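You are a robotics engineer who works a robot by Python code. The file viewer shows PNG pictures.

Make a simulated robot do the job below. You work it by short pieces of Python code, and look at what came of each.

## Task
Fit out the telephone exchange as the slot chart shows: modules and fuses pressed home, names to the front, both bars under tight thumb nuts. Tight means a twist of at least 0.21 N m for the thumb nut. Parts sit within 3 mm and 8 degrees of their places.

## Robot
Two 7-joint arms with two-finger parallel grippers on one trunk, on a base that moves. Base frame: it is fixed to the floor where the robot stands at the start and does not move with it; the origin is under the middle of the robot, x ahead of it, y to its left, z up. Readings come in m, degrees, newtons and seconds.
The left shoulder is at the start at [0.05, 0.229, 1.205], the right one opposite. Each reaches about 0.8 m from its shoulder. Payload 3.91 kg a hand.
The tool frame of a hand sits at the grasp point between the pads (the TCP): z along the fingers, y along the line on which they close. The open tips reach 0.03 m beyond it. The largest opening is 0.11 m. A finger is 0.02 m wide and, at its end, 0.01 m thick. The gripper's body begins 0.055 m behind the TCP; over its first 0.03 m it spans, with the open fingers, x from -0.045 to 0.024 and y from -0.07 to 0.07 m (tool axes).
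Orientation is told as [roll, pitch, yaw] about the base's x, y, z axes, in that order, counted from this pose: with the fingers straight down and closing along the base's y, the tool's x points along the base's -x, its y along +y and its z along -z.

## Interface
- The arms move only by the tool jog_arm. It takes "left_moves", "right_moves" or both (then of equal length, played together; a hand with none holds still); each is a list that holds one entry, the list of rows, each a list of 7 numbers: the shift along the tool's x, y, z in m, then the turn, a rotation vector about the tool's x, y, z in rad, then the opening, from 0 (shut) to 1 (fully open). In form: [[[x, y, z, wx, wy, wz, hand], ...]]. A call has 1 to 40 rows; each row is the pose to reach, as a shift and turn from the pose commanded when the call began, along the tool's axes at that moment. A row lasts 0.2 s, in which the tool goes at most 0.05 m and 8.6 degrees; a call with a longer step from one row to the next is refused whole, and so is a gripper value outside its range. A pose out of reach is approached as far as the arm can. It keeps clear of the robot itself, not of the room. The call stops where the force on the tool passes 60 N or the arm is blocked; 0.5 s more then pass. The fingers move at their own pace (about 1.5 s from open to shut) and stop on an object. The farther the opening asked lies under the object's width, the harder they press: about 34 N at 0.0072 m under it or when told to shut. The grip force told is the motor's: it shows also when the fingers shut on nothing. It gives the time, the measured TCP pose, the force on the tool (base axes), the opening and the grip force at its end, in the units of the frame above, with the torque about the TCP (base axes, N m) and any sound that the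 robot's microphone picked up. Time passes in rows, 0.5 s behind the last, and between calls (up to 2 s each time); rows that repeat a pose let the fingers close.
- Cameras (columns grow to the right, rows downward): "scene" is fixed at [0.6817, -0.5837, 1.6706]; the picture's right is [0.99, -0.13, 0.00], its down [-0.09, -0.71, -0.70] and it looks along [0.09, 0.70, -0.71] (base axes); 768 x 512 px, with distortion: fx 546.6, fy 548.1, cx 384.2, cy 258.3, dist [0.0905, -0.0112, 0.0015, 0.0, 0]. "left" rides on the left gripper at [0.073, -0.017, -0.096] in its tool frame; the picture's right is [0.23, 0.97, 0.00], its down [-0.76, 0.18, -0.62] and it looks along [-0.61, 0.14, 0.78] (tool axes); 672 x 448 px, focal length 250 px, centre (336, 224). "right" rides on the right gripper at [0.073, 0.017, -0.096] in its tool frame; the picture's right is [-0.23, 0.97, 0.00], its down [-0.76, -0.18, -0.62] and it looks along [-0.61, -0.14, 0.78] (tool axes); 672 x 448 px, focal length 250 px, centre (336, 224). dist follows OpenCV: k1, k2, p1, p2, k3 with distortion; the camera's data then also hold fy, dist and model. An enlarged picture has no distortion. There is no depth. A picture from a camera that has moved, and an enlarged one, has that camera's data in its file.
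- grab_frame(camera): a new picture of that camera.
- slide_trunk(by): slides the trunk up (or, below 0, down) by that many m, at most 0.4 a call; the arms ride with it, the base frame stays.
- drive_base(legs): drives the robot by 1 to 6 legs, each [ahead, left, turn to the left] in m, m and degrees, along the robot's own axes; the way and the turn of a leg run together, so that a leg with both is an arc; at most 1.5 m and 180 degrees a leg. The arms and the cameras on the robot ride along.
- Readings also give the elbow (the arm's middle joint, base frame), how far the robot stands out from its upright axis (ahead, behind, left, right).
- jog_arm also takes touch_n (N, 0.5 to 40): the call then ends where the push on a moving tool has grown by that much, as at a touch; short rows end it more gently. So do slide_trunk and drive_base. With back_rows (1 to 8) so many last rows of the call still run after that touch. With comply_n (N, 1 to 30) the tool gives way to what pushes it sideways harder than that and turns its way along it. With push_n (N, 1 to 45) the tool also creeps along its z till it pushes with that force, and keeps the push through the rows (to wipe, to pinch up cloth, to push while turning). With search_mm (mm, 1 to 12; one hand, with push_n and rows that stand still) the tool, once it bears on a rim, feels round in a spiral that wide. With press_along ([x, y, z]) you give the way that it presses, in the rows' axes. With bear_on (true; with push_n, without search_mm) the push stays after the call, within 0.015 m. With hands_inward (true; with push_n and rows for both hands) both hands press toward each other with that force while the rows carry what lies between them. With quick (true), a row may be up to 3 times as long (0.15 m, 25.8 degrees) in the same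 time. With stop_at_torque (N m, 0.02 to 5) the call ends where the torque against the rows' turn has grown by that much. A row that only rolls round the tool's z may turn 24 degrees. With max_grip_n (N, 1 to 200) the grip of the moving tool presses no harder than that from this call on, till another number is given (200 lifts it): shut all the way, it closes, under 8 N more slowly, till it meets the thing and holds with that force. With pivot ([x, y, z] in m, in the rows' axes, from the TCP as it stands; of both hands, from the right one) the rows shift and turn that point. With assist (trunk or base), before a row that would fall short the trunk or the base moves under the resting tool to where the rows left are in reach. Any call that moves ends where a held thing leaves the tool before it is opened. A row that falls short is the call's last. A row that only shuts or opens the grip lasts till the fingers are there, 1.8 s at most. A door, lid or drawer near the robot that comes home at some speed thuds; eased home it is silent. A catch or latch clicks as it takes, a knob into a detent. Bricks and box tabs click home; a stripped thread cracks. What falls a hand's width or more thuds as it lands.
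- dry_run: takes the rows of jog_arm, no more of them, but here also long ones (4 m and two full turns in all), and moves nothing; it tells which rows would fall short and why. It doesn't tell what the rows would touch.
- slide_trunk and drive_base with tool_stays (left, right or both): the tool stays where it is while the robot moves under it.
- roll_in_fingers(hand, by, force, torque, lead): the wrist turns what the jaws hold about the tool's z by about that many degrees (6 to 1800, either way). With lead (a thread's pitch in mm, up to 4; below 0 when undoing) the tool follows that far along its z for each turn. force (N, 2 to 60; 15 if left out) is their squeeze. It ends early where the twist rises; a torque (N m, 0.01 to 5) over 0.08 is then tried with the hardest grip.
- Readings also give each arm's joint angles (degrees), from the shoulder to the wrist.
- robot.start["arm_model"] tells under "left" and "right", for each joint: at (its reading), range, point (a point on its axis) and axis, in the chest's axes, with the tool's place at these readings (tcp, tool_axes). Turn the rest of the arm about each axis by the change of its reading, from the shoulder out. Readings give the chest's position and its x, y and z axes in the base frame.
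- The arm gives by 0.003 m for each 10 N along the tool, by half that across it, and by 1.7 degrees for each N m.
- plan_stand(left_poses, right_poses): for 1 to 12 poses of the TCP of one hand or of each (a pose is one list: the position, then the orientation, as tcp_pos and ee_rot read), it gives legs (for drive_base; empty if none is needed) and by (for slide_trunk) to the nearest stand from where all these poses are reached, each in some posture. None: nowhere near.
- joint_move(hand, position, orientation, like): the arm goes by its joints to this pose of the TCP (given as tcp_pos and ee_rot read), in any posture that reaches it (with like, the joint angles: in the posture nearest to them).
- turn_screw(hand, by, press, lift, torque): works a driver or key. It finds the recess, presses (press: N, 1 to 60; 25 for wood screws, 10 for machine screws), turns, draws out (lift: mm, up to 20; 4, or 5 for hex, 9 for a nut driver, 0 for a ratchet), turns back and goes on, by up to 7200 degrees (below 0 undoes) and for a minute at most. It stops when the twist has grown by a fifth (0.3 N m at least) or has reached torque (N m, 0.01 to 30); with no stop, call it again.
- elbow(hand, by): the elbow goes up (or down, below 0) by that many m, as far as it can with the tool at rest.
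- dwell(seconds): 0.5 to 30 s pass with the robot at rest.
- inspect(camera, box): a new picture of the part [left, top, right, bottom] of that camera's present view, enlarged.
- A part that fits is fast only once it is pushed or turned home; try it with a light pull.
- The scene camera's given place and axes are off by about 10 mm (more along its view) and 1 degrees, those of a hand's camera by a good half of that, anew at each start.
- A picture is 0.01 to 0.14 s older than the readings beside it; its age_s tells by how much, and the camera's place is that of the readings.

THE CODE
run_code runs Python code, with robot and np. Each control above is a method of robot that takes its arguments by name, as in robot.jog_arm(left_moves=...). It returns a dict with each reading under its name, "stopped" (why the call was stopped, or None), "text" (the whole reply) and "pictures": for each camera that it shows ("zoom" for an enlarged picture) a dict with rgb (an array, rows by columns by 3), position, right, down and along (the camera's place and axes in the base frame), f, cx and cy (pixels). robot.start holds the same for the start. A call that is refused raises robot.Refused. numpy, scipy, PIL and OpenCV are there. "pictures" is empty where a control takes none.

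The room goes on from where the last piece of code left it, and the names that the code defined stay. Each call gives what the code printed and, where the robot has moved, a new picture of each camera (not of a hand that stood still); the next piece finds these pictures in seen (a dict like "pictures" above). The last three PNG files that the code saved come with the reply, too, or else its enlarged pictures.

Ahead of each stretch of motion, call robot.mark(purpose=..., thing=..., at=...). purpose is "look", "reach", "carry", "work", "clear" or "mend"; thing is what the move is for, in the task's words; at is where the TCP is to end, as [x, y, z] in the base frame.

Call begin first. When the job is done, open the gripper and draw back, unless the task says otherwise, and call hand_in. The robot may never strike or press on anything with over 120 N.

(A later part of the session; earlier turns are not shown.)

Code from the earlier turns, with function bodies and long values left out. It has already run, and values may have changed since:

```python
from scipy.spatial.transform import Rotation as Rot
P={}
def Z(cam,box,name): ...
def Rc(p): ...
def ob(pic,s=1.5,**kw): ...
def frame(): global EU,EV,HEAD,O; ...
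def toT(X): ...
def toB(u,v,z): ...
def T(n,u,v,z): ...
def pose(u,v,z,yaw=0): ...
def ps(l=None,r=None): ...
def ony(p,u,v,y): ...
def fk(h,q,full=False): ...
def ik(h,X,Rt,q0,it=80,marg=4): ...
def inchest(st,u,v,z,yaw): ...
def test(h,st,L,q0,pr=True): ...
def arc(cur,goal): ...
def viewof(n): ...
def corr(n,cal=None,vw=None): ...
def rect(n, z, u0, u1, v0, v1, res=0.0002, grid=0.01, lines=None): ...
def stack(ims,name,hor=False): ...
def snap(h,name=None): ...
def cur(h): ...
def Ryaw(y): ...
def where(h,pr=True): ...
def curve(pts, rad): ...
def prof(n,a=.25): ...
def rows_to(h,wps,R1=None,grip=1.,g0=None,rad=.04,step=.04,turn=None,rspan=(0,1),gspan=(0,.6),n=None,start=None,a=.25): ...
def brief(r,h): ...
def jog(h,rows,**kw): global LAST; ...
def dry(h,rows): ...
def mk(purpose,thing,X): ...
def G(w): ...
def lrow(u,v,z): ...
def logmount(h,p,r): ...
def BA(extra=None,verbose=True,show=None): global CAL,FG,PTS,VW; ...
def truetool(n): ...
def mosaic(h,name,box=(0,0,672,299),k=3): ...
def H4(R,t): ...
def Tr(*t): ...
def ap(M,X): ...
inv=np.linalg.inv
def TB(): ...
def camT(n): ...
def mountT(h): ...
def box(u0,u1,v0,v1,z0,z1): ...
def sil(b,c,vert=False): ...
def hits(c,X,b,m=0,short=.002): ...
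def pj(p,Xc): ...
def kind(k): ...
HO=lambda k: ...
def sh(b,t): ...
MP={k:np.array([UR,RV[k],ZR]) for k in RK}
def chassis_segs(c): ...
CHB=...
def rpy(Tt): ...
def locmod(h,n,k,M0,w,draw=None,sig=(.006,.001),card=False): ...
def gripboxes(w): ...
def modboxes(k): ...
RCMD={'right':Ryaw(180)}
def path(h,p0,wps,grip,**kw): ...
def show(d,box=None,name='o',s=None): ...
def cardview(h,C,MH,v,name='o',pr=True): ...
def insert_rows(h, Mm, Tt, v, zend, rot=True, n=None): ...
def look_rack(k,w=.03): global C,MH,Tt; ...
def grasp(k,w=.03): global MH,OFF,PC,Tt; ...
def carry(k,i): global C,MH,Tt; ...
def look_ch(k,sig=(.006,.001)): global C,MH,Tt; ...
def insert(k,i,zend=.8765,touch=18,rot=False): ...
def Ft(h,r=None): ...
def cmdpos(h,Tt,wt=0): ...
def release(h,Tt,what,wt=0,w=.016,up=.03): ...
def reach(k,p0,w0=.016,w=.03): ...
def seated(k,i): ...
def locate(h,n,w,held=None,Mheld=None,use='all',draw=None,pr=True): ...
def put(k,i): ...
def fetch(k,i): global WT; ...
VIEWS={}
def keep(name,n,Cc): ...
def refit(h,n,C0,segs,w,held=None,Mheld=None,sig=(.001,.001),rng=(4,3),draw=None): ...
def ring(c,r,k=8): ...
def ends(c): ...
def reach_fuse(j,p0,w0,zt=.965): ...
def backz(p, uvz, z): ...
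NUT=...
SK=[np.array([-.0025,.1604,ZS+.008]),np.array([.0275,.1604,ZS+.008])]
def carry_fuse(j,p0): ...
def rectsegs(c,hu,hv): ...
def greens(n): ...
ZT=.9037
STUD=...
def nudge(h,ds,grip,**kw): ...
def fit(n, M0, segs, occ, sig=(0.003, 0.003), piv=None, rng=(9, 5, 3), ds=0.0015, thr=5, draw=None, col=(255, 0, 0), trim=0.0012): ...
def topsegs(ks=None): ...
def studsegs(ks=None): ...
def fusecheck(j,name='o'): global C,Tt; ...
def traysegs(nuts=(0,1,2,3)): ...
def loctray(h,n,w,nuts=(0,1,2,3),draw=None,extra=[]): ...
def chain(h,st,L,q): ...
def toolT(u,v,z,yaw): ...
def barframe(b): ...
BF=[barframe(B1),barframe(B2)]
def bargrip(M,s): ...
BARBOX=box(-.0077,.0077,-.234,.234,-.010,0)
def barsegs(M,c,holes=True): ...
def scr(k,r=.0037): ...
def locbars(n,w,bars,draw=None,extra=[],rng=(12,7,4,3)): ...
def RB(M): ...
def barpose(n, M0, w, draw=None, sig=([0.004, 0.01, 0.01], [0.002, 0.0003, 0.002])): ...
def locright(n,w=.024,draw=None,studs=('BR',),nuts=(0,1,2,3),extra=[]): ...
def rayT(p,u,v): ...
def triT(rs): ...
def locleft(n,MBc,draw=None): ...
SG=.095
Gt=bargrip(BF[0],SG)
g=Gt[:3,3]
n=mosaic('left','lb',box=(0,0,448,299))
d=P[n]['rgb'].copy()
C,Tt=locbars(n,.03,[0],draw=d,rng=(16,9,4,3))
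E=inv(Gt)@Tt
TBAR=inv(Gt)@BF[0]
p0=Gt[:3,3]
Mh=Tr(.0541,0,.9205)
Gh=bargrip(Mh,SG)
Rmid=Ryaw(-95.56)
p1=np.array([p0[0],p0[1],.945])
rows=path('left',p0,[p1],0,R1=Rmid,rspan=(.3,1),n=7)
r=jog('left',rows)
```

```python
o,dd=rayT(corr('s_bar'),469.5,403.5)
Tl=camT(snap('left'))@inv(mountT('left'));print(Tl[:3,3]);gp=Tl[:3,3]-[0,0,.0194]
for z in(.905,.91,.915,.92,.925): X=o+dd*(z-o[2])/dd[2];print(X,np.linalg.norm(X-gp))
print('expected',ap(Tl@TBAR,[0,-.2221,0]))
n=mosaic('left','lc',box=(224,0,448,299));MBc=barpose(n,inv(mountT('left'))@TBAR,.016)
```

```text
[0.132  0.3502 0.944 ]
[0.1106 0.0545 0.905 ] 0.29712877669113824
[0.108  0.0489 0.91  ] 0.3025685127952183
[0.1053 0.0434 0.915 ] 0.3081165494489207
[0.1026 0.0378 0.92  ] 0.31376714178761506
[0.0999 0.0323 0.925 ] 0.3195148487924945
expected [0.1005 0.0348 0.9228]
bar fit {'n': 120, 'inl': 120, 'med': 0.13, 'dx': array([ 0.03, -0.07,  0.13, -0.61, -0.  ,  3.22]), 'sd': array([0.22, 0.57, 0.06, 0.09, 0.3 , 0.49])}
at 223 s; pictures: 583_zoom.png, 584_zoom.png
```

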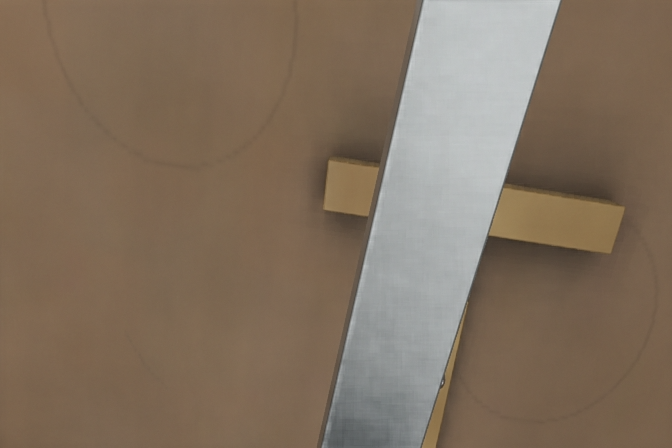

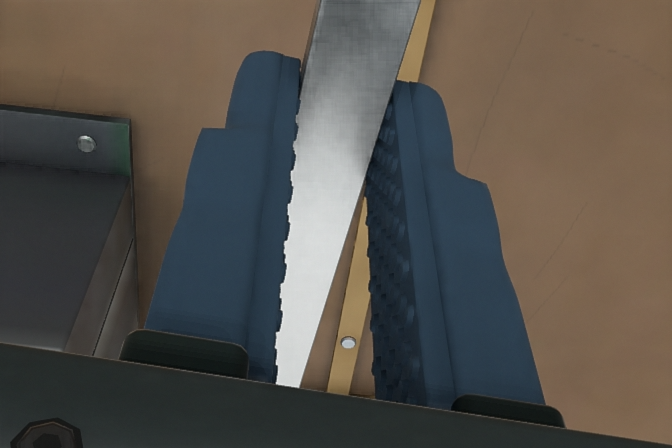

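```python
tgt=Gh[:3,3]+[0,0,.001];p0=np.array([.134,.3505,.9445])
Rh=RB(Gh)@Rot.from_rotvec([0,-.25,0],degrees=True).as_matrix()
rows=path('left',p0,[(tgt[0]+.01,tgt[1]+.03,.958),tgt],0,R1=Rh,rspan=(0,.8),rad=[(.06,.03)],step=.04)
r=jog('left',rows);RCMD['left']=Rh;where('left')
Z('scene',[283,140,333,180],'s_BL');Z('right',[175,85,245,145],'r_BR');Z('scene',[378,255,428,300],'s_BR')
```

```text
t 225.0 stop None F [ 0.4  0.2 -3. ] M [ 0.18  0.01 -0.01] w 0.0154 gf 33.6 q [88.4, 11.4, -103.1, 99.9, 86.3, -76.8, -1.1] chest z 1.2137
   > left joints allow a turn about the tool's z of: [170.0, -170.0]
left at [0.0523 0.0936 0.942 ] rpy [ -0.27  -0.27 -90.11]
at 225 s; pictures: scene, left, s_BL.png, r_BR.png, s_BR.png
```

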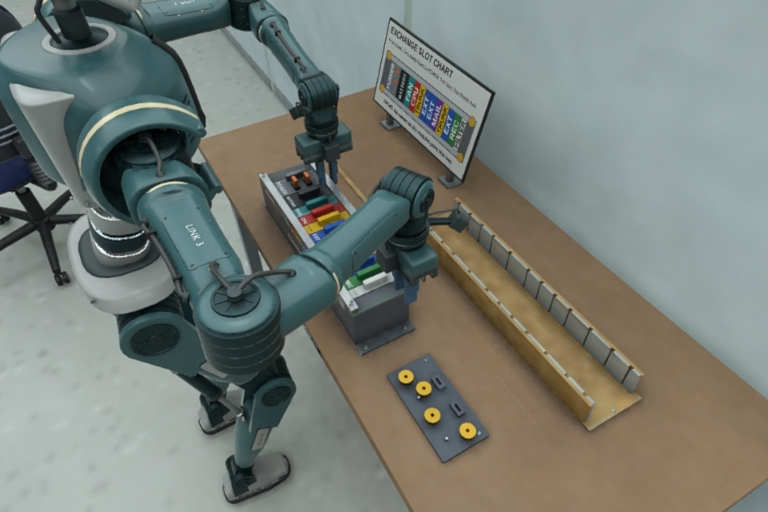

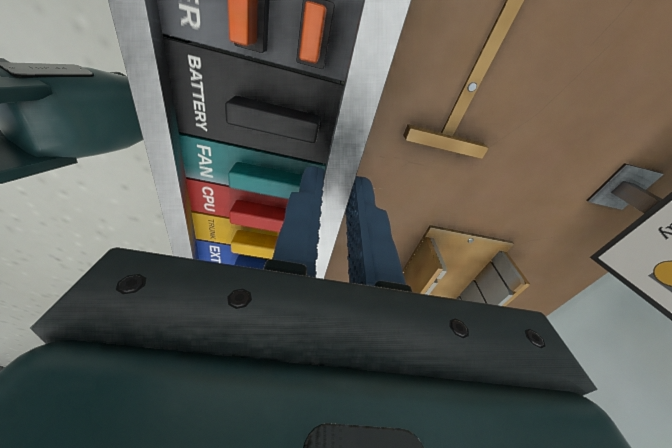

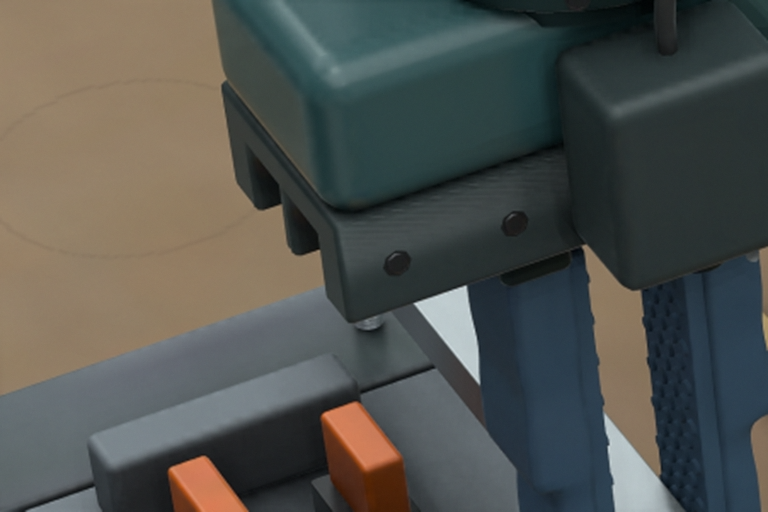

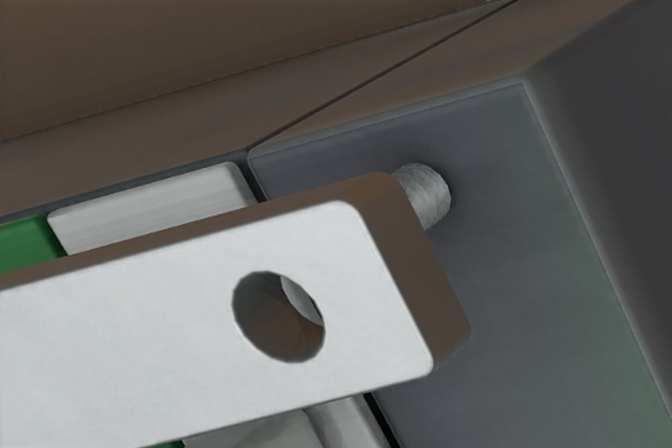

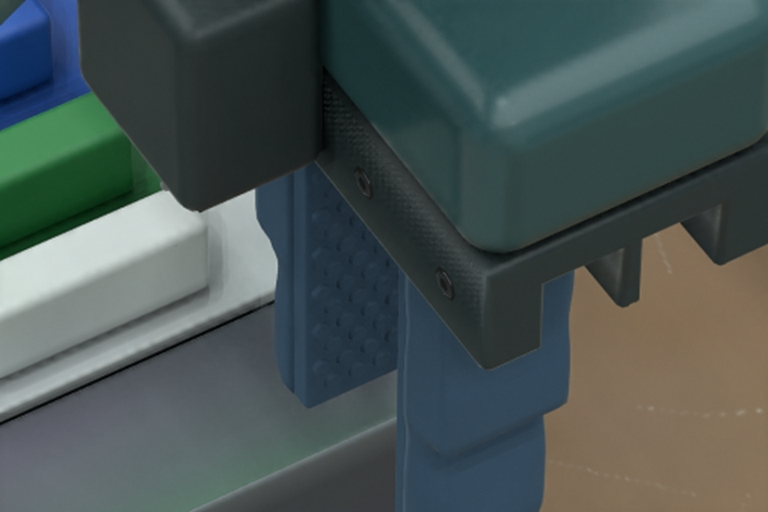

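```python
n=mosaic('right','ro');FB=box(-.063,-.045,-.24,.24,.884,.894)
CR,TR=locright(n,studs=('FR',),extra=[FB,box(.045,.063,-.24,.24,.909,.925)])
pr=keep('tmp','r_BR',CR);o,dd=rayT(pr,279,317);print(dd)
for z in(.920,.922,.924,.926): print('right hole',o+dd*(z-o[2])/dd[2])
o2,d2=rayT(pr,421,196);print('stud base',o2+d2*(.8837-o2[2])/d2[2])
n=mosaic('left','lc',box=(112,0,560,299));d=P[n]['rgb'].copy()
MBc=barpose(n,inv(mountT('left'))@TBAR,.016,draw=d)
C0=camT(n);bs=[sh(b,t) for k,t in MP.items() for b in modboxes(k)]
fseg=[s+(np.array([-.0541,0,.8935]),) for s in rectsegs([-.0541,0,.8935],.0077,.234)]
M,info=fit(n,inv(C0),topsegs(),[(mountT('left'),gripboxes(.016),.001),(C0,bs,-.0006),(C0,[FB],.001),(inv(MBc),[BARBOX],.0015)],sig=(.0015,.002),rng=(14,8,4,3),draw=d)
C=inv(M);Tt=C@inv(mountT('left'));print('left hand',Tt[:3,3],rpy(Tt),info);show(d,s=.7)
print('holes by the left camera',ap(C@MBc,[0,.2221,0]),ap(C@MBc,[0,-.2221,0]))
stack([rect(pr,z,.04,.07,-.24,-.2,res=.0001,grid=.005) for z in(.922,.926)],'a',hor=True)
```

```text
right hand [ 0.0074 -0.3091  1.0041] [ -0.22   0.11 179.77] {'n': 990, 'inl': 881, 'med': 0.51, 'dx': array([ 0.03, -0.06,  0.06, -0.8 ,  0.3 , -1.7 ]), 'sd': array([0.02, 0.07, 0.02, 0.32, 0.13, 0.13])}
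[-0.1489  0.5015 -0.8522]
right hole [ 0.052  -0.2213  0.92  ]
right hole [ 0.0523 -0.2225  0.922 ]
right hole [ 0.0527 -0.2236  0.924 ]
right hole [ 0.053  -0.2248  0.926 ]
stud base [ 0.0535 -0.222   0.8837]
bar fit {'n': 120, 'inl': 120, 'med': 0.15, 'dx': array([ 0.01, -0.08,  0.12, -0.66, -0.  ,  3.64]), 'sd': array([0.22, 0.57, 0.06, 0.1 , 0.3 , 0.49])}
left hand [0.0522 0.0953 0.9418] [ -0.27  -0.27 -90.12] {'n': 316, 'inl': 225, 'med': 0.89, 'dx': array([ 0.  , -0.01,  0.01, -0.  , -1.64,  0.16]), 'sd': array([0.08, 0.08, 0.06, 2.  , 0.19, 0.27])}
holes by the left camera [0.0515 0.2223 0.9255] [ 0.0515 -0.2219  0.9275]
at 225 s; pictures: o.png, a.png
```

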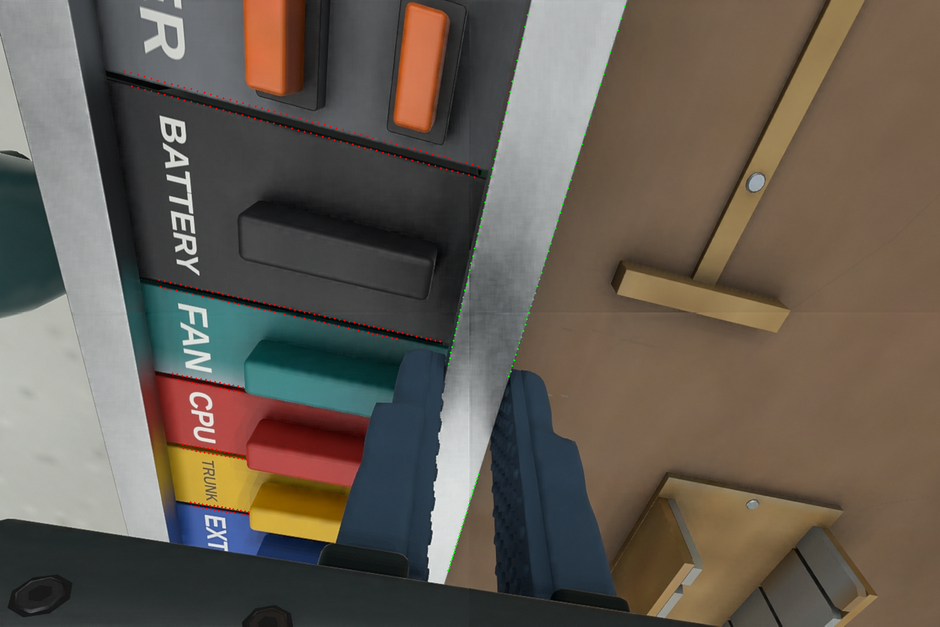

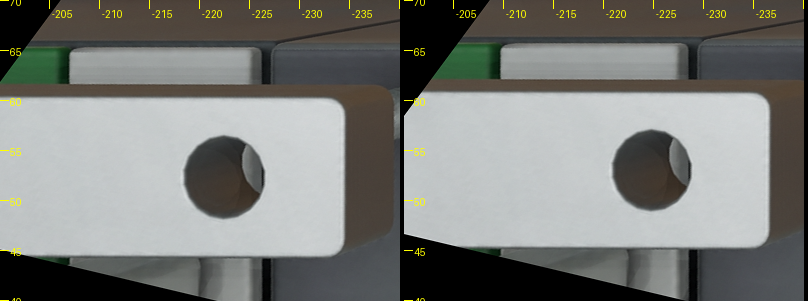

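```python
r=nudge('left',[(.0013,.0013,-.002),(.0013,.0013,-.006),(.0013,.0013,-.015),(.0013,.0013,-.025),(.0013,.0013,-.035)],0,touch_n=5)
where('left')
Z('scene',[283,140,333,180],'s_BL');Z('right',[175,85,245,145],'r_BR');Z('left',[240,110,400,220],'l_f')
```

```text
t 227.2 stop stopped in row 5 (left hand): the force on the tool changed by as much as was asked; the commanded pose now lies on the row's line, as far along as the tool got F [ 0.5  0.1 -1. ] M [ 0.08 -0.01  0.02] w 0.0154 gf 33.8 q [85.4, 11.2, -105.0, 98.2, 83.2, -74.7, -1.7] chest z 1.2136
   > left joints allow a turn about the tool's z of: [170.0, -190.0]
   > stopped in row 5 (left hand): the force on the tool changed by as much as was asked; the commanded pose now lies on the row's line, as far along as the tool got
left at [0.0541 0.0968 0.9127] rpy [ -0.14  -0.26 -90.21]
at 227 s; pictures: scene, left, s_BL.png, r_BR.png, l_f.png
```

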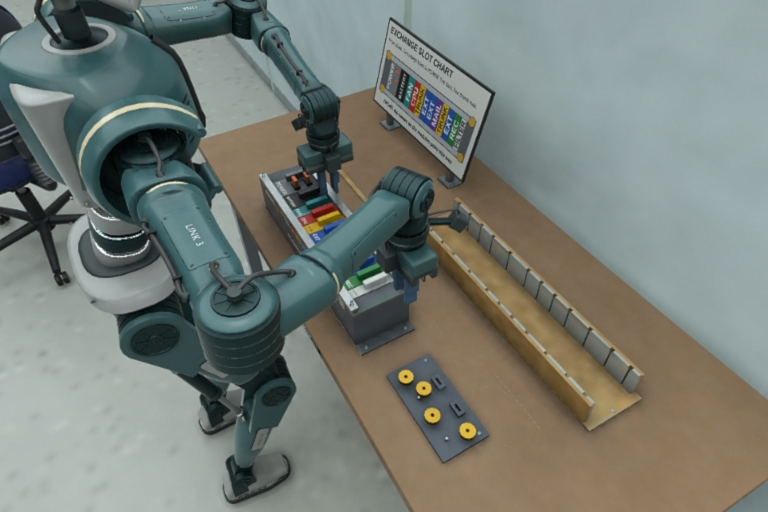

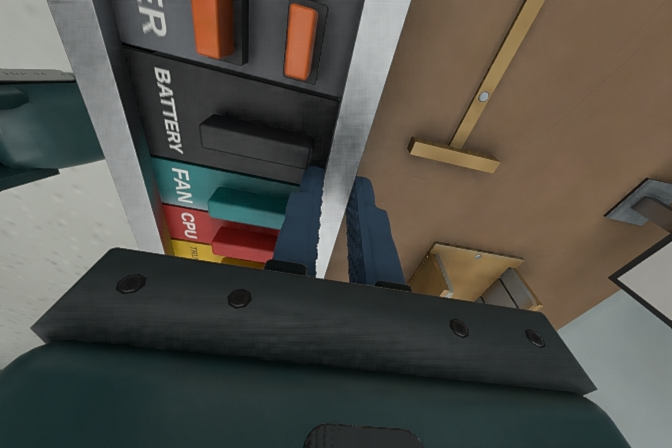

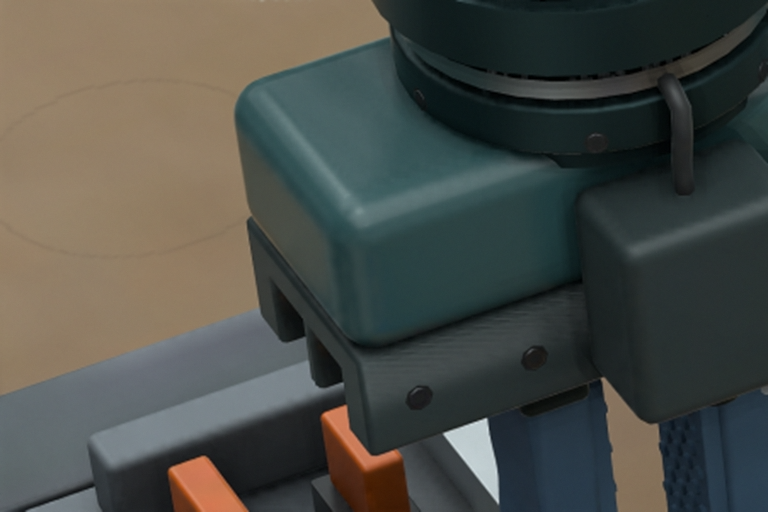

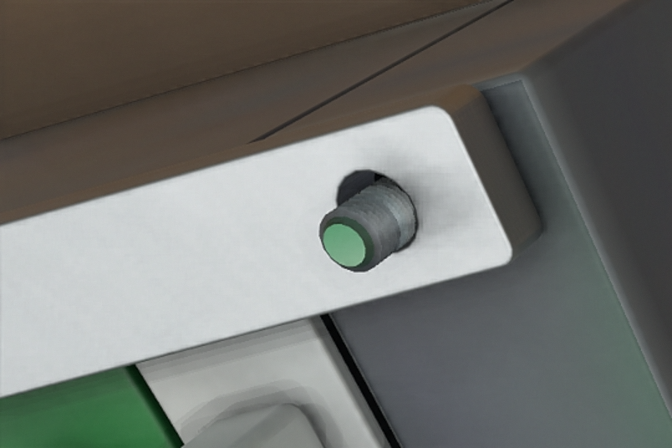

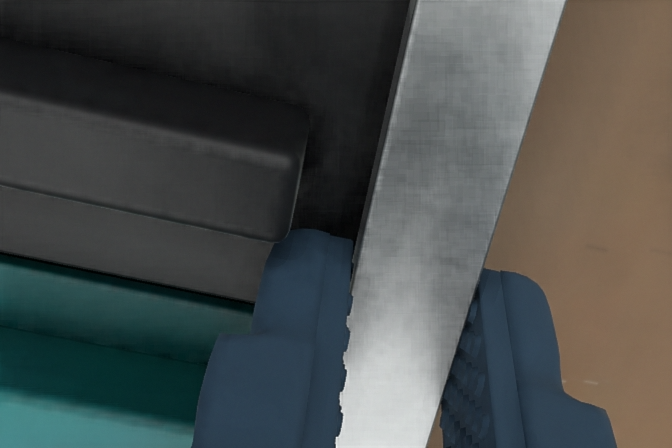

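```python
p0=np.array([.0541,.0967,.9127]);wp=(0,.44,1.085)
mk('clear','rear bar',toB(*wp))
jog('left',[[0,0,0,0,0,0,G(.022)]])
rows=path('left',p0,[(p0[0],p0[1],.99),wp],1,g0=G(.022),gspan=(.35,.9),R1=Ryaw(-90),rad=[(.045,.1)],step=.047)
r=dry('left',rows);assert 'every row' in r['text']
r=jog('left',rows);RCMD['left']=Ryaw(-90)
Z('scene',[250,145,340,205],'s_L');Z('left',[255,195,420,285],'l_L');Z('right',[195,95,235,130],'r_BR')
```

```text
t 227.8 stop None F [ 0.  -0.4  1.1] M [-0.   -0.01  0.  ] w 0.0222 gf 0.0 q [85.4, 11.2, -105.0, 98.2, 83.2, -74.7, -1.7] chest z 1.2137
   > left joints allow a turn about the tool's z of: [170.0, -190.0]
12 every row is in reach
t 230.6 stop None F [-0.2 -0.1 -0.2] M [ 0.02 -0.01 -0.01] w 0.1099 gf 0.0 q [103.2, 81.0, -90.6, 128.3, 99.4, -98.5, -42.2] chest z 1.2141
   > left joints allow a turn about the tool's z of: [130.0, -210.0]
at 231 s; pictures: scene, left, s_L.png, l_L.png, r_BR.png
```

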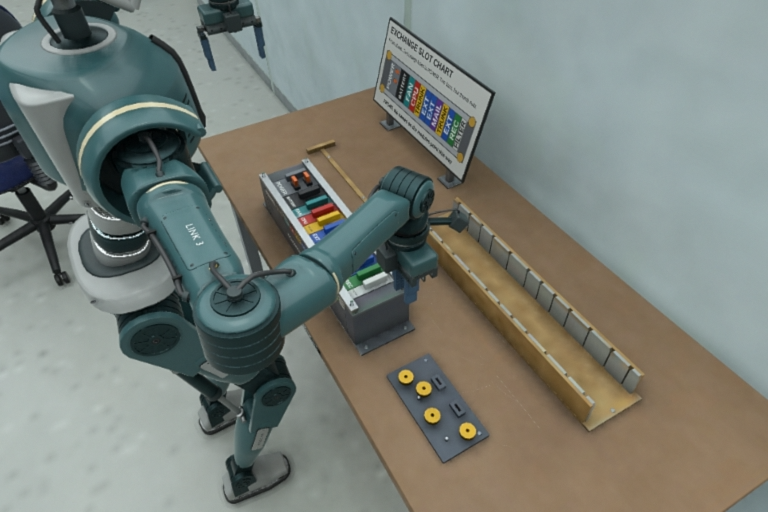

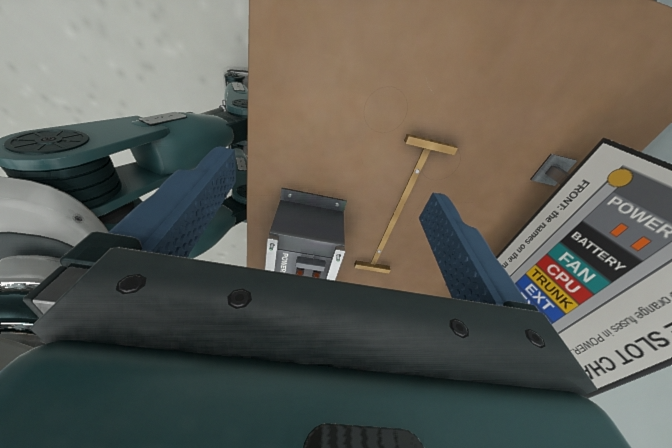

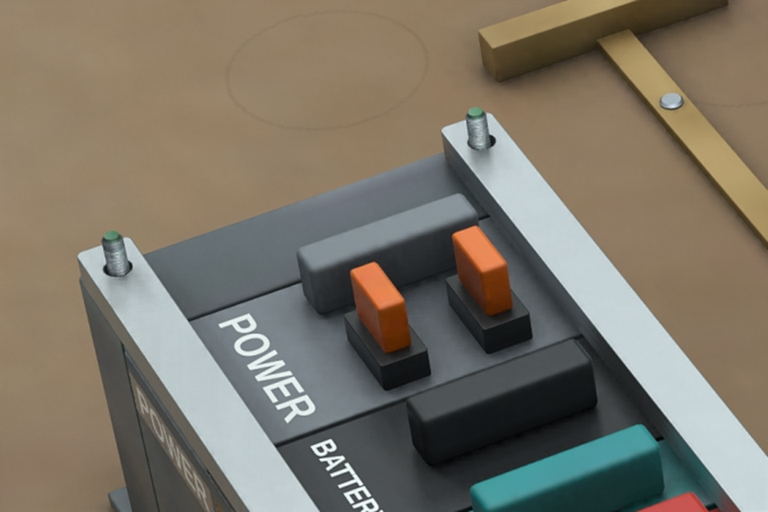

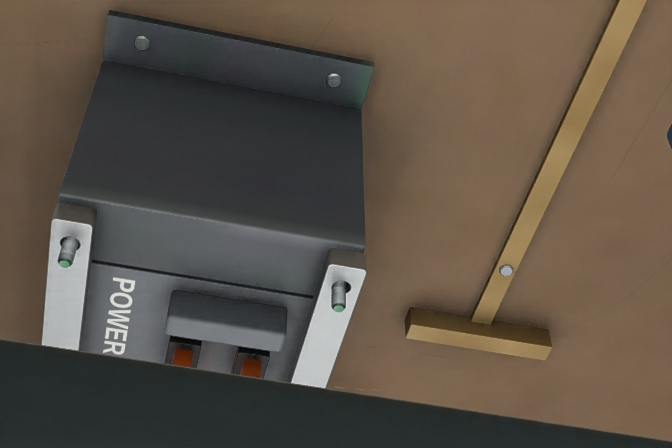

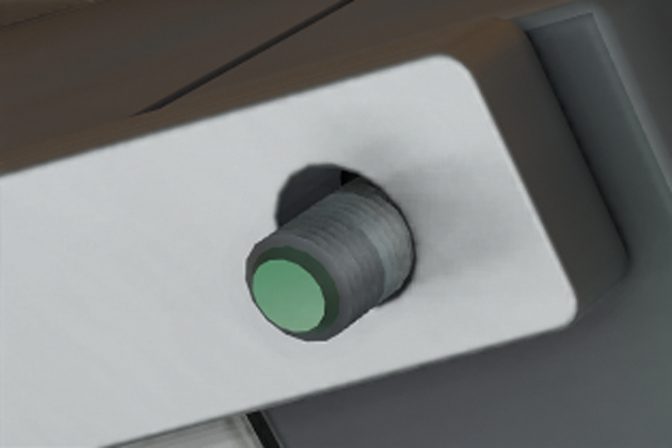

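```python
NZ=.0194
RCMD['right']=Ryaw(-180.15);p0=TR[:3,3];g=NUT[0]+[0,0,NZ+.001]
mk('reach','thumb nut',toB(*g))
rows=path('right',p0,[(g[0],g[1],.95),g],G(.04),g0=G(.024),gspan=(0,.4),R1=Ryaw(-75),turn=105.15,rspan=(0,.85),rad=[(.04,.06)])
r=dry('right',rows);assert 'every row' in r['text']
r=jog('right',rows);RCMD['right']=Ryaw(-75)
n=mosaic('right','rf',box=(112,75,560,299));d=P[n]['rgb'].copy()
C,Tt=loctray('right',n,.04,draw=d);show(d,s=.7)
```

```text
18 every row is in reach
t 234.5 stop None F [ 0.3  0.2 -0.8] M [ 0.03  0.01 -0.01] w 0.0399 gf 0.0 q [67.0, 86.7, -105.5, 103.7, -101.8, 53.2, -84.0] chest z 1.2141
   > right joints allow a turn about the tool's z of: [250.0, -80.0]
hand [-0.017  -0.3534  0.8209] [  0.1    0.23 -75.02] {'n': 216, 'inl': 207, 'med': 0.43, 'dx': array([ 0.04,  0.01,  0.02,  0.23, -0.69,  1.11]), 'sd': array([0.08, 0.08, 0.07, 0.21, 0.19, 0.31])}
at 235 s; pictures: scene, right, o.png
```

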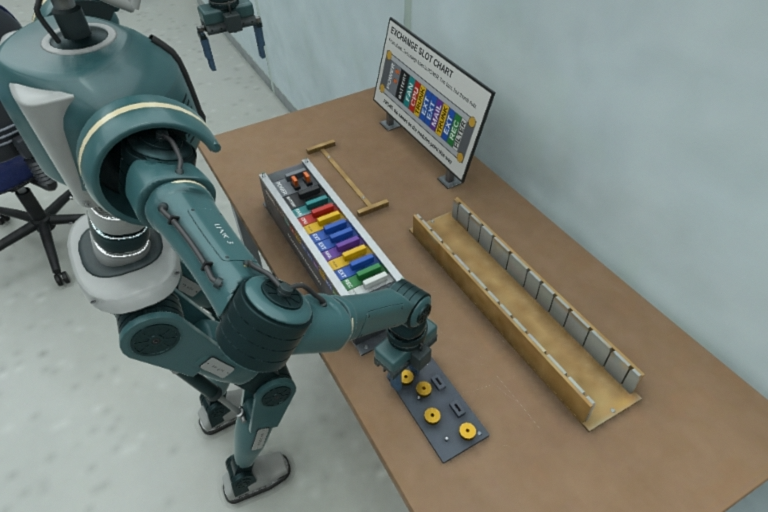

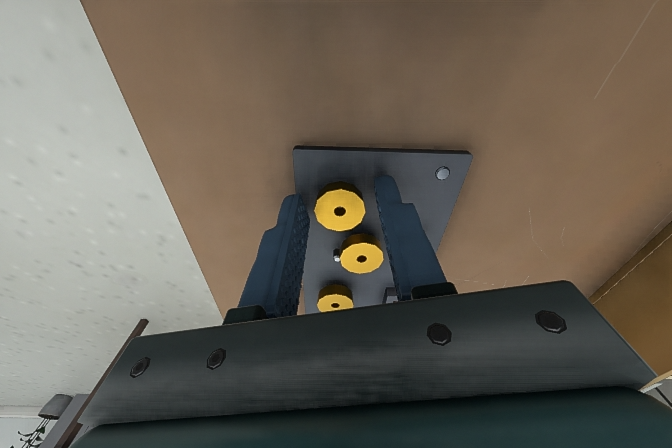

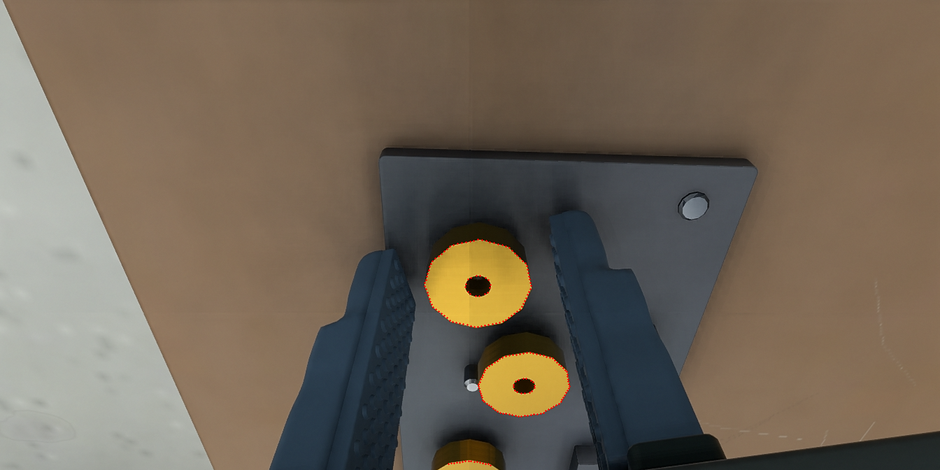

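```python
def grip_nut(i):
    global NT
    g=NUT[i]+[0,0,NZ];Rt=TB()[:3,:3].T@RCMD['right'];dd=list(map(float,Rt.T@(g-Tt[:3,3])));print('shift',(g-Tt[:3,3])*1000)
    r=jog('right',[dd+[0,0,0,G(.035)],dd+[0,0,0,0]]);assert .024<r['right_width']<.03
    return g
def carry_nut(p0,k,yaw0,yaw1=-75,via=None):
    tgt=STUD[k]+[0,0,.021+NZ];mk('carry','thumb nut',toB(*(STUD[k]+[0,0,.015+NZ])))
    wps=[(p0[0],p0[1],.98)]+([via] if via else [])+[(tgt[0],tgt[1],.98),tgt]
    rad=[(.07,.07)]+([.15] if via else [])+[(.07,.03)]
    rows=path('right',p0,wps,0,R1=Ryaw(yaw1),turn=yaw1-yaw0,rspan=(.15,.9),rad=rad,step=.047)
    r=dry('right',rows);assert 'every row' in r['text']
    r=jog('right',rows);RCMD['right']=Ryaw(yaw1);assert r['stopped'] is None
p0=grip_nut(0)
carry_nut(p0,'FL',-75,-75,via=(.02,-.08,.98))
Z('left',[245,215,315,270],'l_FL');Z('right',[290,150,390,250],'r_n')
```

```text
shift [-0.2935 -1.7555  0.3254]
t 235.2 stop None F [-0.7 -0.  -0.1] M [-0.   -0.05  0.  ] w 0.0251 gf 34.0 q [67.0, 86.8, -105.4, 103.3, -101.5, 53.1, -84.6] chest z 1.2141
   > right joints allow a turn about the tool's z of: [250.0, -80.0]
21 every row is in reach
t 239.9 stop None F [ 0.   0.9 -0.1] M [-0.02 -0.02  0.01] w 0.0251 gf 34.0 q [81.5, -4.5, -96.8, 104.1, -99.8, 85.9, 4.4] chest z 1.2081
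   > right joints allow a turn about the tool's z of: [180.0, -170.0]
at 240 s; pictures: scene, right, l_FL.png, r_n.png
```

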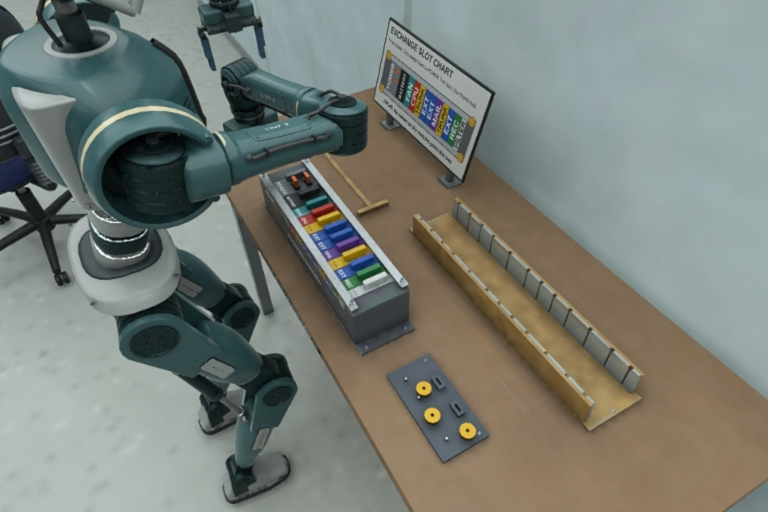

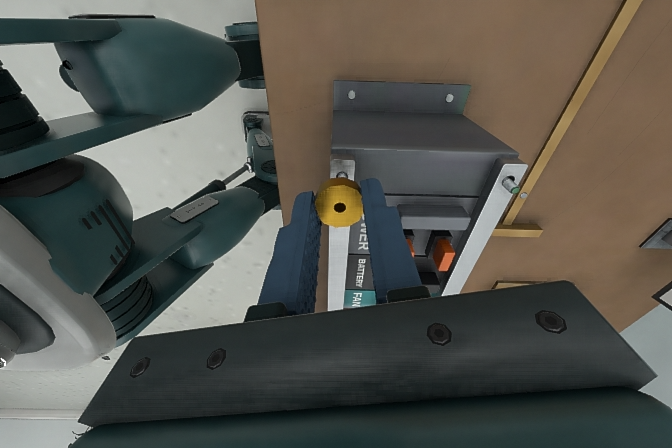

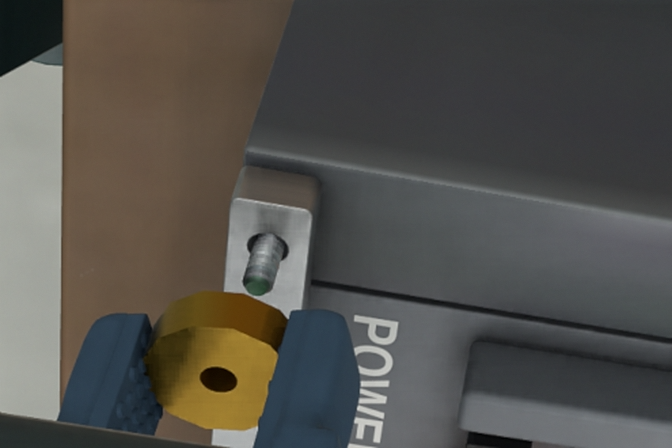

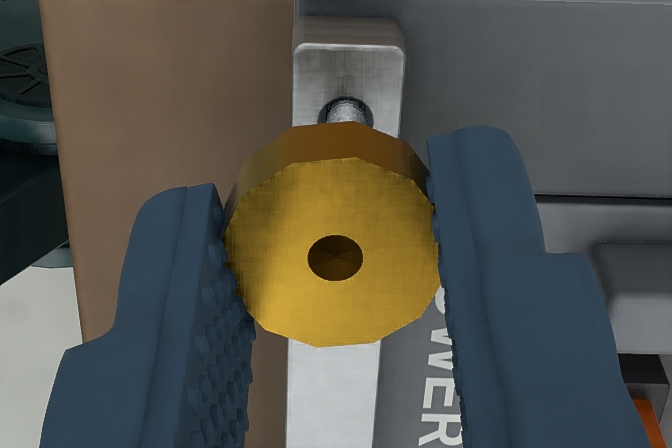

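```python
SCR={k:np.array([a*.045,b*.2513,.788]) for k,a,b in(('FL',-1,1),('BL',1,1),('FR',-1,-1),('BR',1,-1))}
BARS=[box(s*.046,s*.063,-.235,.235,.8837,.8937) for s in(-1,1)]
DONE=[]
def nutsegs(c): c=np.array(c,float);return [s+(2*s[0]-c,) for s in ring(c,.0034,8)]*2+[s+(c,) for s in ring(c,.01395,12)]
def locstud(n,w=.026,draw=None,nut=True,rng=(12,7,4,3)):
    C0=camT(n);bs=[sh(b,t) for k,t in MP.items() for b in modboxes(k)]+CHB[2:]
    segs=topsegs()+studsegs([k for k in STUD if k not in DONE])*4
    for c in SCR.values(): segs+=[s+(c,) for s in ring(c,.0037)]*3
    for s in(-1,1): segs+=[q+(np.array([s*.0541,0,.8935]),) for q in rectsegs([s*.0541,0,.8935],.0078,.234)][0::2]
    ex=BARS+[sh(box(-.014,.014,-.014,.014,-.01,.007),STUD[k]) for k in DONE]+[sh(box(-.005,.005,-.011,.011,0,.017),s) for s in SK]
    occ=[(mountT('right'),gripboxes(w)+([box(-.014,.014,-.014,.014,.018,.037)] if nut else []),.001),(C0,bs+ex,-.0006)]
    M,info=fit(n,inv(C0),segs,occ,sig=(.0012,.002),rng=rng,draw=draw,trim=.0006)
    C2=inv(M);T2=C2@inv(mountT('right'));print('hand',T2[:3,3],rpy(T2),info);return C2,T2
def locnut(n,draw=None,dz=0,sz=.0005):
    M0=inv(mountT('right'))@H4(np.diag([1.,-1,-1]),np.array([0,0,NZ+dz]))
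    M,info=fit(n,M0,nutsegs([0,0,0]),[],sig=(.002,[.002,.002,sz]),piv=np.zeros(3),rng=(9,5,3),ds=.0008,trim=.0004,draw=draw,col=(0,255,0))
    print('nut in tool',(mountT('right')@M)[:3,3]*1000,'inl',info['inl'],'/',info['n']);return M
n=mosaic('right','rn',box=(224,0,672,299));d=P[n]['rgb'].copy()
C,Tt=locstud(n,draw=d);MN=locnut(n,draw=d);show(d,(0,150,1100,897),s=.9)
nt=(C@MN)[:3,3];print('nut top',nt,'minus stud',(nt-STUD['FL'])*1000)
keep('tmp','r_n',C);rect(VIEWS['tmp'],.8937,-.07,-.04,.205,.24,res=.0001,grid=.005).save('a.png')
pl=corr('l_FL',vw={});o,dd=rayT(pl,256,285);X=o+dd*(ZT-o[2])/dd[2];o2,d2=rayT(pl,219,379);print('left cam: nut minus stud',(o2+d2*(nt[2]-o2[2])/d2[2]-X)*1000)
```

```text
hand [-0.0554  0.2205  0.9462] [  0.01   0.27 -74.96] {'n': 508, 'inl': 399, 'med': 0.32, 'dx': array([ 0.02, -0.03, -0.04, -0.18,  0.21,  1.61]), 'sd': array([0.05, 0.05, 0.04, 0.21, 0.2 , 0.15])}
nut in tool [ 0.5659 -0.2363 19.2339] inl 91 / 156
nut top [-0.0558  0.2211  0.927 ] minus stud [-1.6975 -1.0859 23.3093]
left cam: nut minus stud [-1.7018 -1.5457 23.3093]
at 240 s; pictures: o.png, a.png
```

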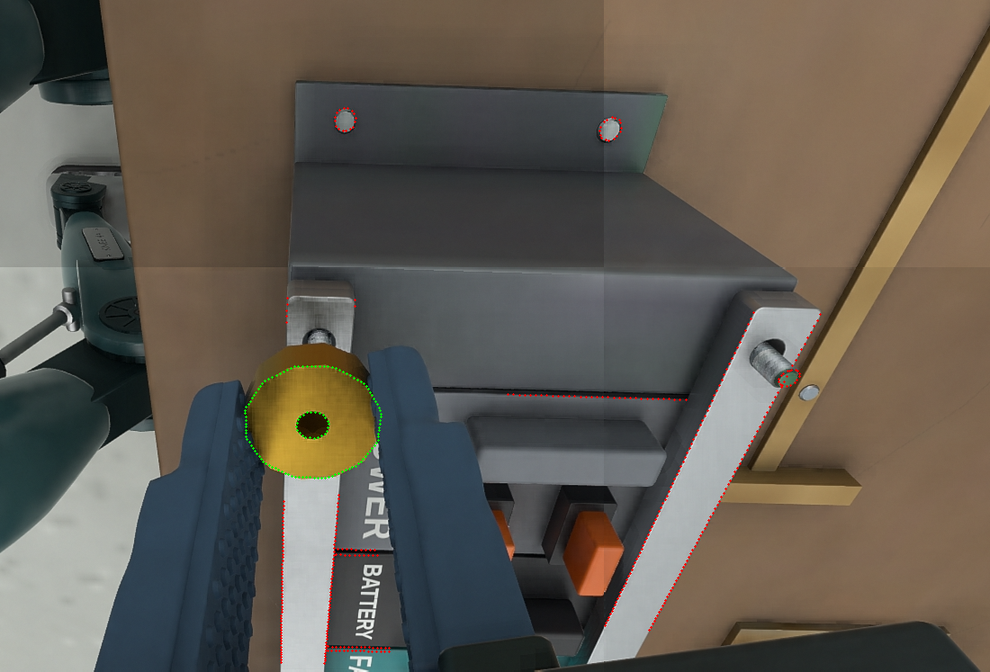

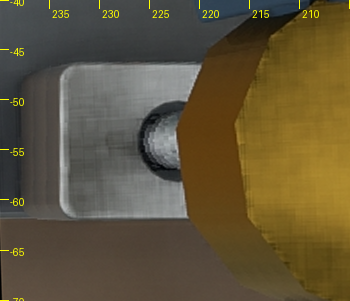

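```python
r=nudge('right',[(.0015,.0014,-.002),(.0015,.0014,-.005),(.0015,.0014,-.009),(.0015,.0014,-.013),(.0015,.0014,-.017)],0,touch_n=3)
def nutcheck(k,w=.026,dz=0,sz=.0005,crop=(0,150,1100,897)):
    global C,Tt,MN
    n=mosaic('right','rn',box=(112,0,672,299));d=P[n]['rgb'].copy()
    C,Tt=locstud(n,w,draw=d);MN=locnut(n,draw=d,dz=dz,sz=sz);show(d,s=.55)
    nt=(C@MN)[:3,3];print('nut top',nt,'minus stud',(nt-STUD[k])*1000,'tcp minus stud',(Tt[:3,3]-STUD[k])*1000);return nt
nt=nutcheck('FL');Z('left',[245,215,315,270],'l_FL')
```

```text
t 241.4 stop stopped in row 5 (right hand): the force on the tool changed by as much as was asked; the commanded pose now lies on the row's line, as far along as the tool got F [-0.2  0.1  1.1] M [ 0.   -0.02 -0.01] w 0.0251 gf 33.7 q [80.7, -4.9, -97.8, 102.9, -100.7, 85.1, 4.0] chest z 1.2081
   > right joints allow a turn about the tool's z of: [180.0, -170.0]
   > stopped in row 5 (right hand): the force on the tool changed by as much as was asked; the commanded pose now lies on the row's line, as far along as the tool got
hand [-0.054   0.223   0.9365] [  0.15   0.29 -74.98] {'n': 405, 'inl': 312, 'med': 0.37, 'dx': array([-0.02, -0.03, -0.04,  0.89,  0.25,  1.39]), 'sd': array([0.05, 0.05, 0.05, 0.22, 0.2 , 0.15])}
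nut in tool [ 0.5761 -0.2366 19.2001] inl 81 / 156
nut top [-0.0543  0.2236  0.9173] minus stud [-0.2053  1.3674 13.6011] tcp minus stud [ 0.1477  0.7666 32.7986]
at 241 s; pictures: scene, right, o.png, l_FL.png
```

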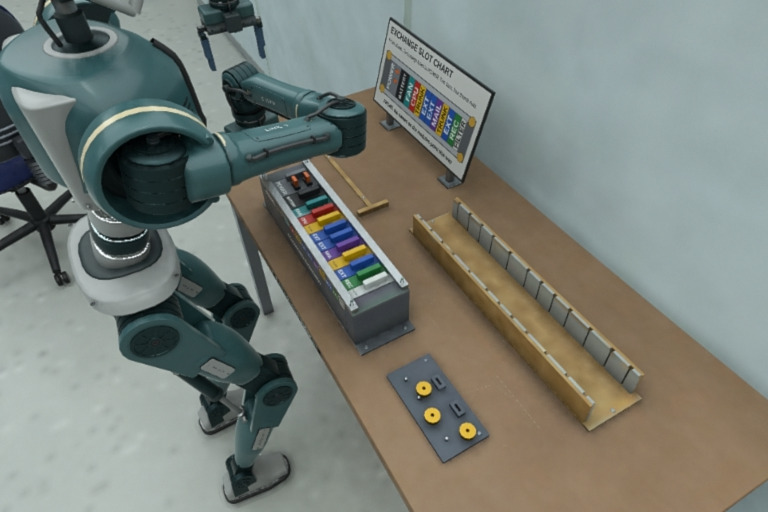

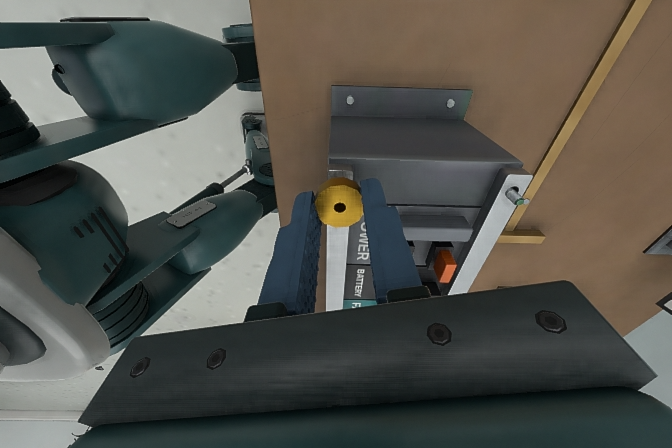

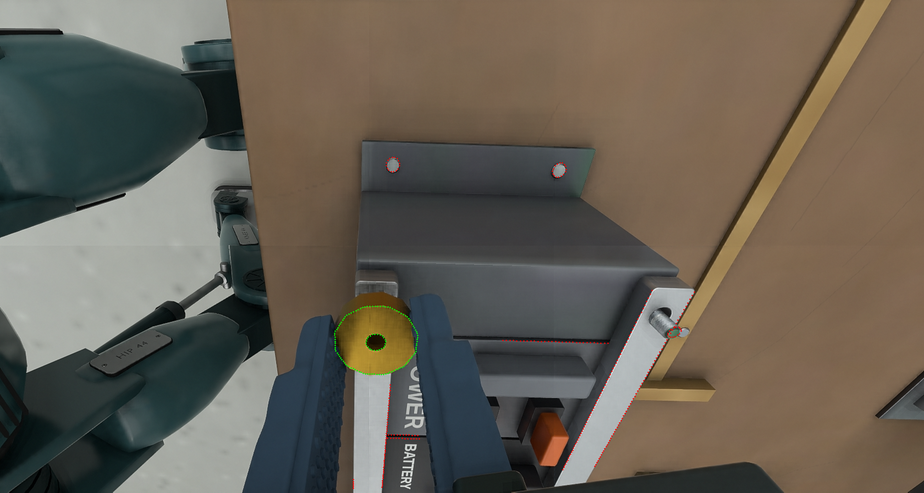

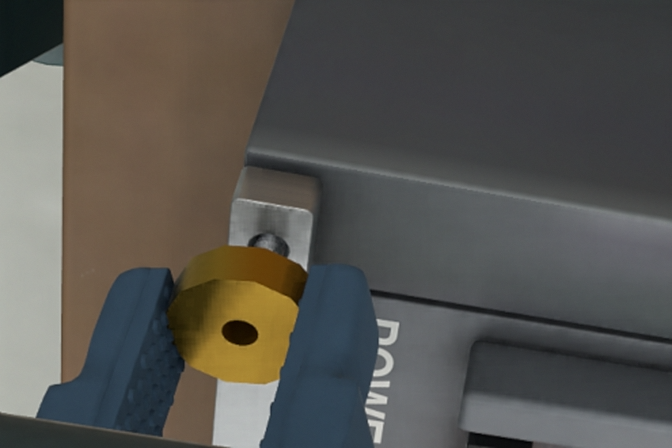

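```python
pl=corr('l_FL',vw={});o,dd=rayT(pl,256,285);X=o+dd*(ZT-o[2])/dd[2];o2,d2=rayT(pl,239,332.5);print('left cam: nut minus stud',(o2+d2*(nt[2]-o2[2])/d2[2]-X)*1000,d2)
Z('right',[310,160,370,215],'r_n');Z('scene',[245,140,295,190],'s_n')
```

```text
left cam: nut minus stud [-0.3298  0.985  13.6011] [-0.1015 -0.735  -0.6705]
at 241 s; pictures: r_n.png, s_n.png
```

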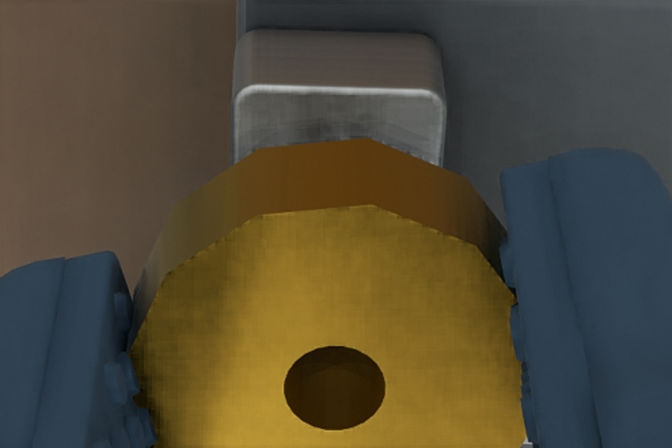

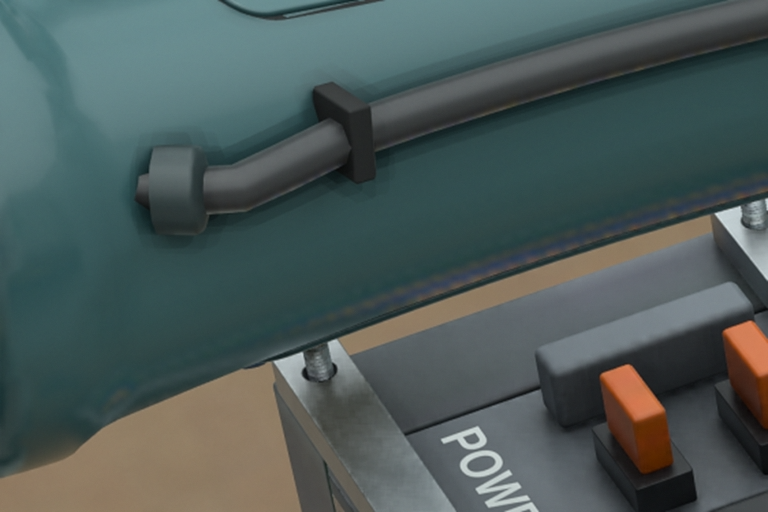

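```python
def roll_rows(h,shift,ang,grip=0):
    Rt=TB()[:3,:3].T@RCMD[h];dd=list(map(float,Rt.T@np.array(shift)))
    n=int(np.ceil(abs(ang)/23));rows=[dd+[0,0,0,grip]] if np.linalg.norm(shift)>1e-4 else []
    rows+=[dd+[0,0,float(np.radians(ang*(i+1)/n)),grip] for i in range(n)]
    RCMD[h]=RCMD[h]@Rot.from_euler('z',ang,degrees=True).as_matrix();return rows
mk('work','thumb nut',toB(*(STUD['FL']+[0,0,.006+NZ])))
r=jog('right',roll_rows('right',(0,-.0009,0),160),push_n=4)
nt=nutcheck('FL');Z('left',[245,215,315,270],'l_FL')
```

```text
t 243.7 stop None F [-1.7  1.8  1.4] M [-0.05  0.02  0.  ] w 0.0251 gf 34.4 q [66.8, -4.0, -88.7, 102.8, -112.2, 97.6, 160.3] chest z 1.2081
   > right joints allow a turn about the tool's z of: [20.0, -330.0]
hand [-0.0546  0.2231  0.9293] [ -0.15  -0.02 124.64] {'n': 293, 'inl': 207, 'med': 0.48, 'dx': array([-0.01, -0.02, -0.02,  0.72, -1.08,  1.46]), 'sd': array([0.06, 0.06, 0.04, 0.17, 0.17, 0.09])}
nut in tool [ 0.4923 -0.2848 19.3098] inl 113 / 156
nut top [-0.0541  0.2229  0.91  ] minus stud [0.0163 0.7168 6.3027] tcp minus stud [-0.5352  0.9264 25.6118]
at 244 s; pictures: scene, right, o.png, l_FL.png
```

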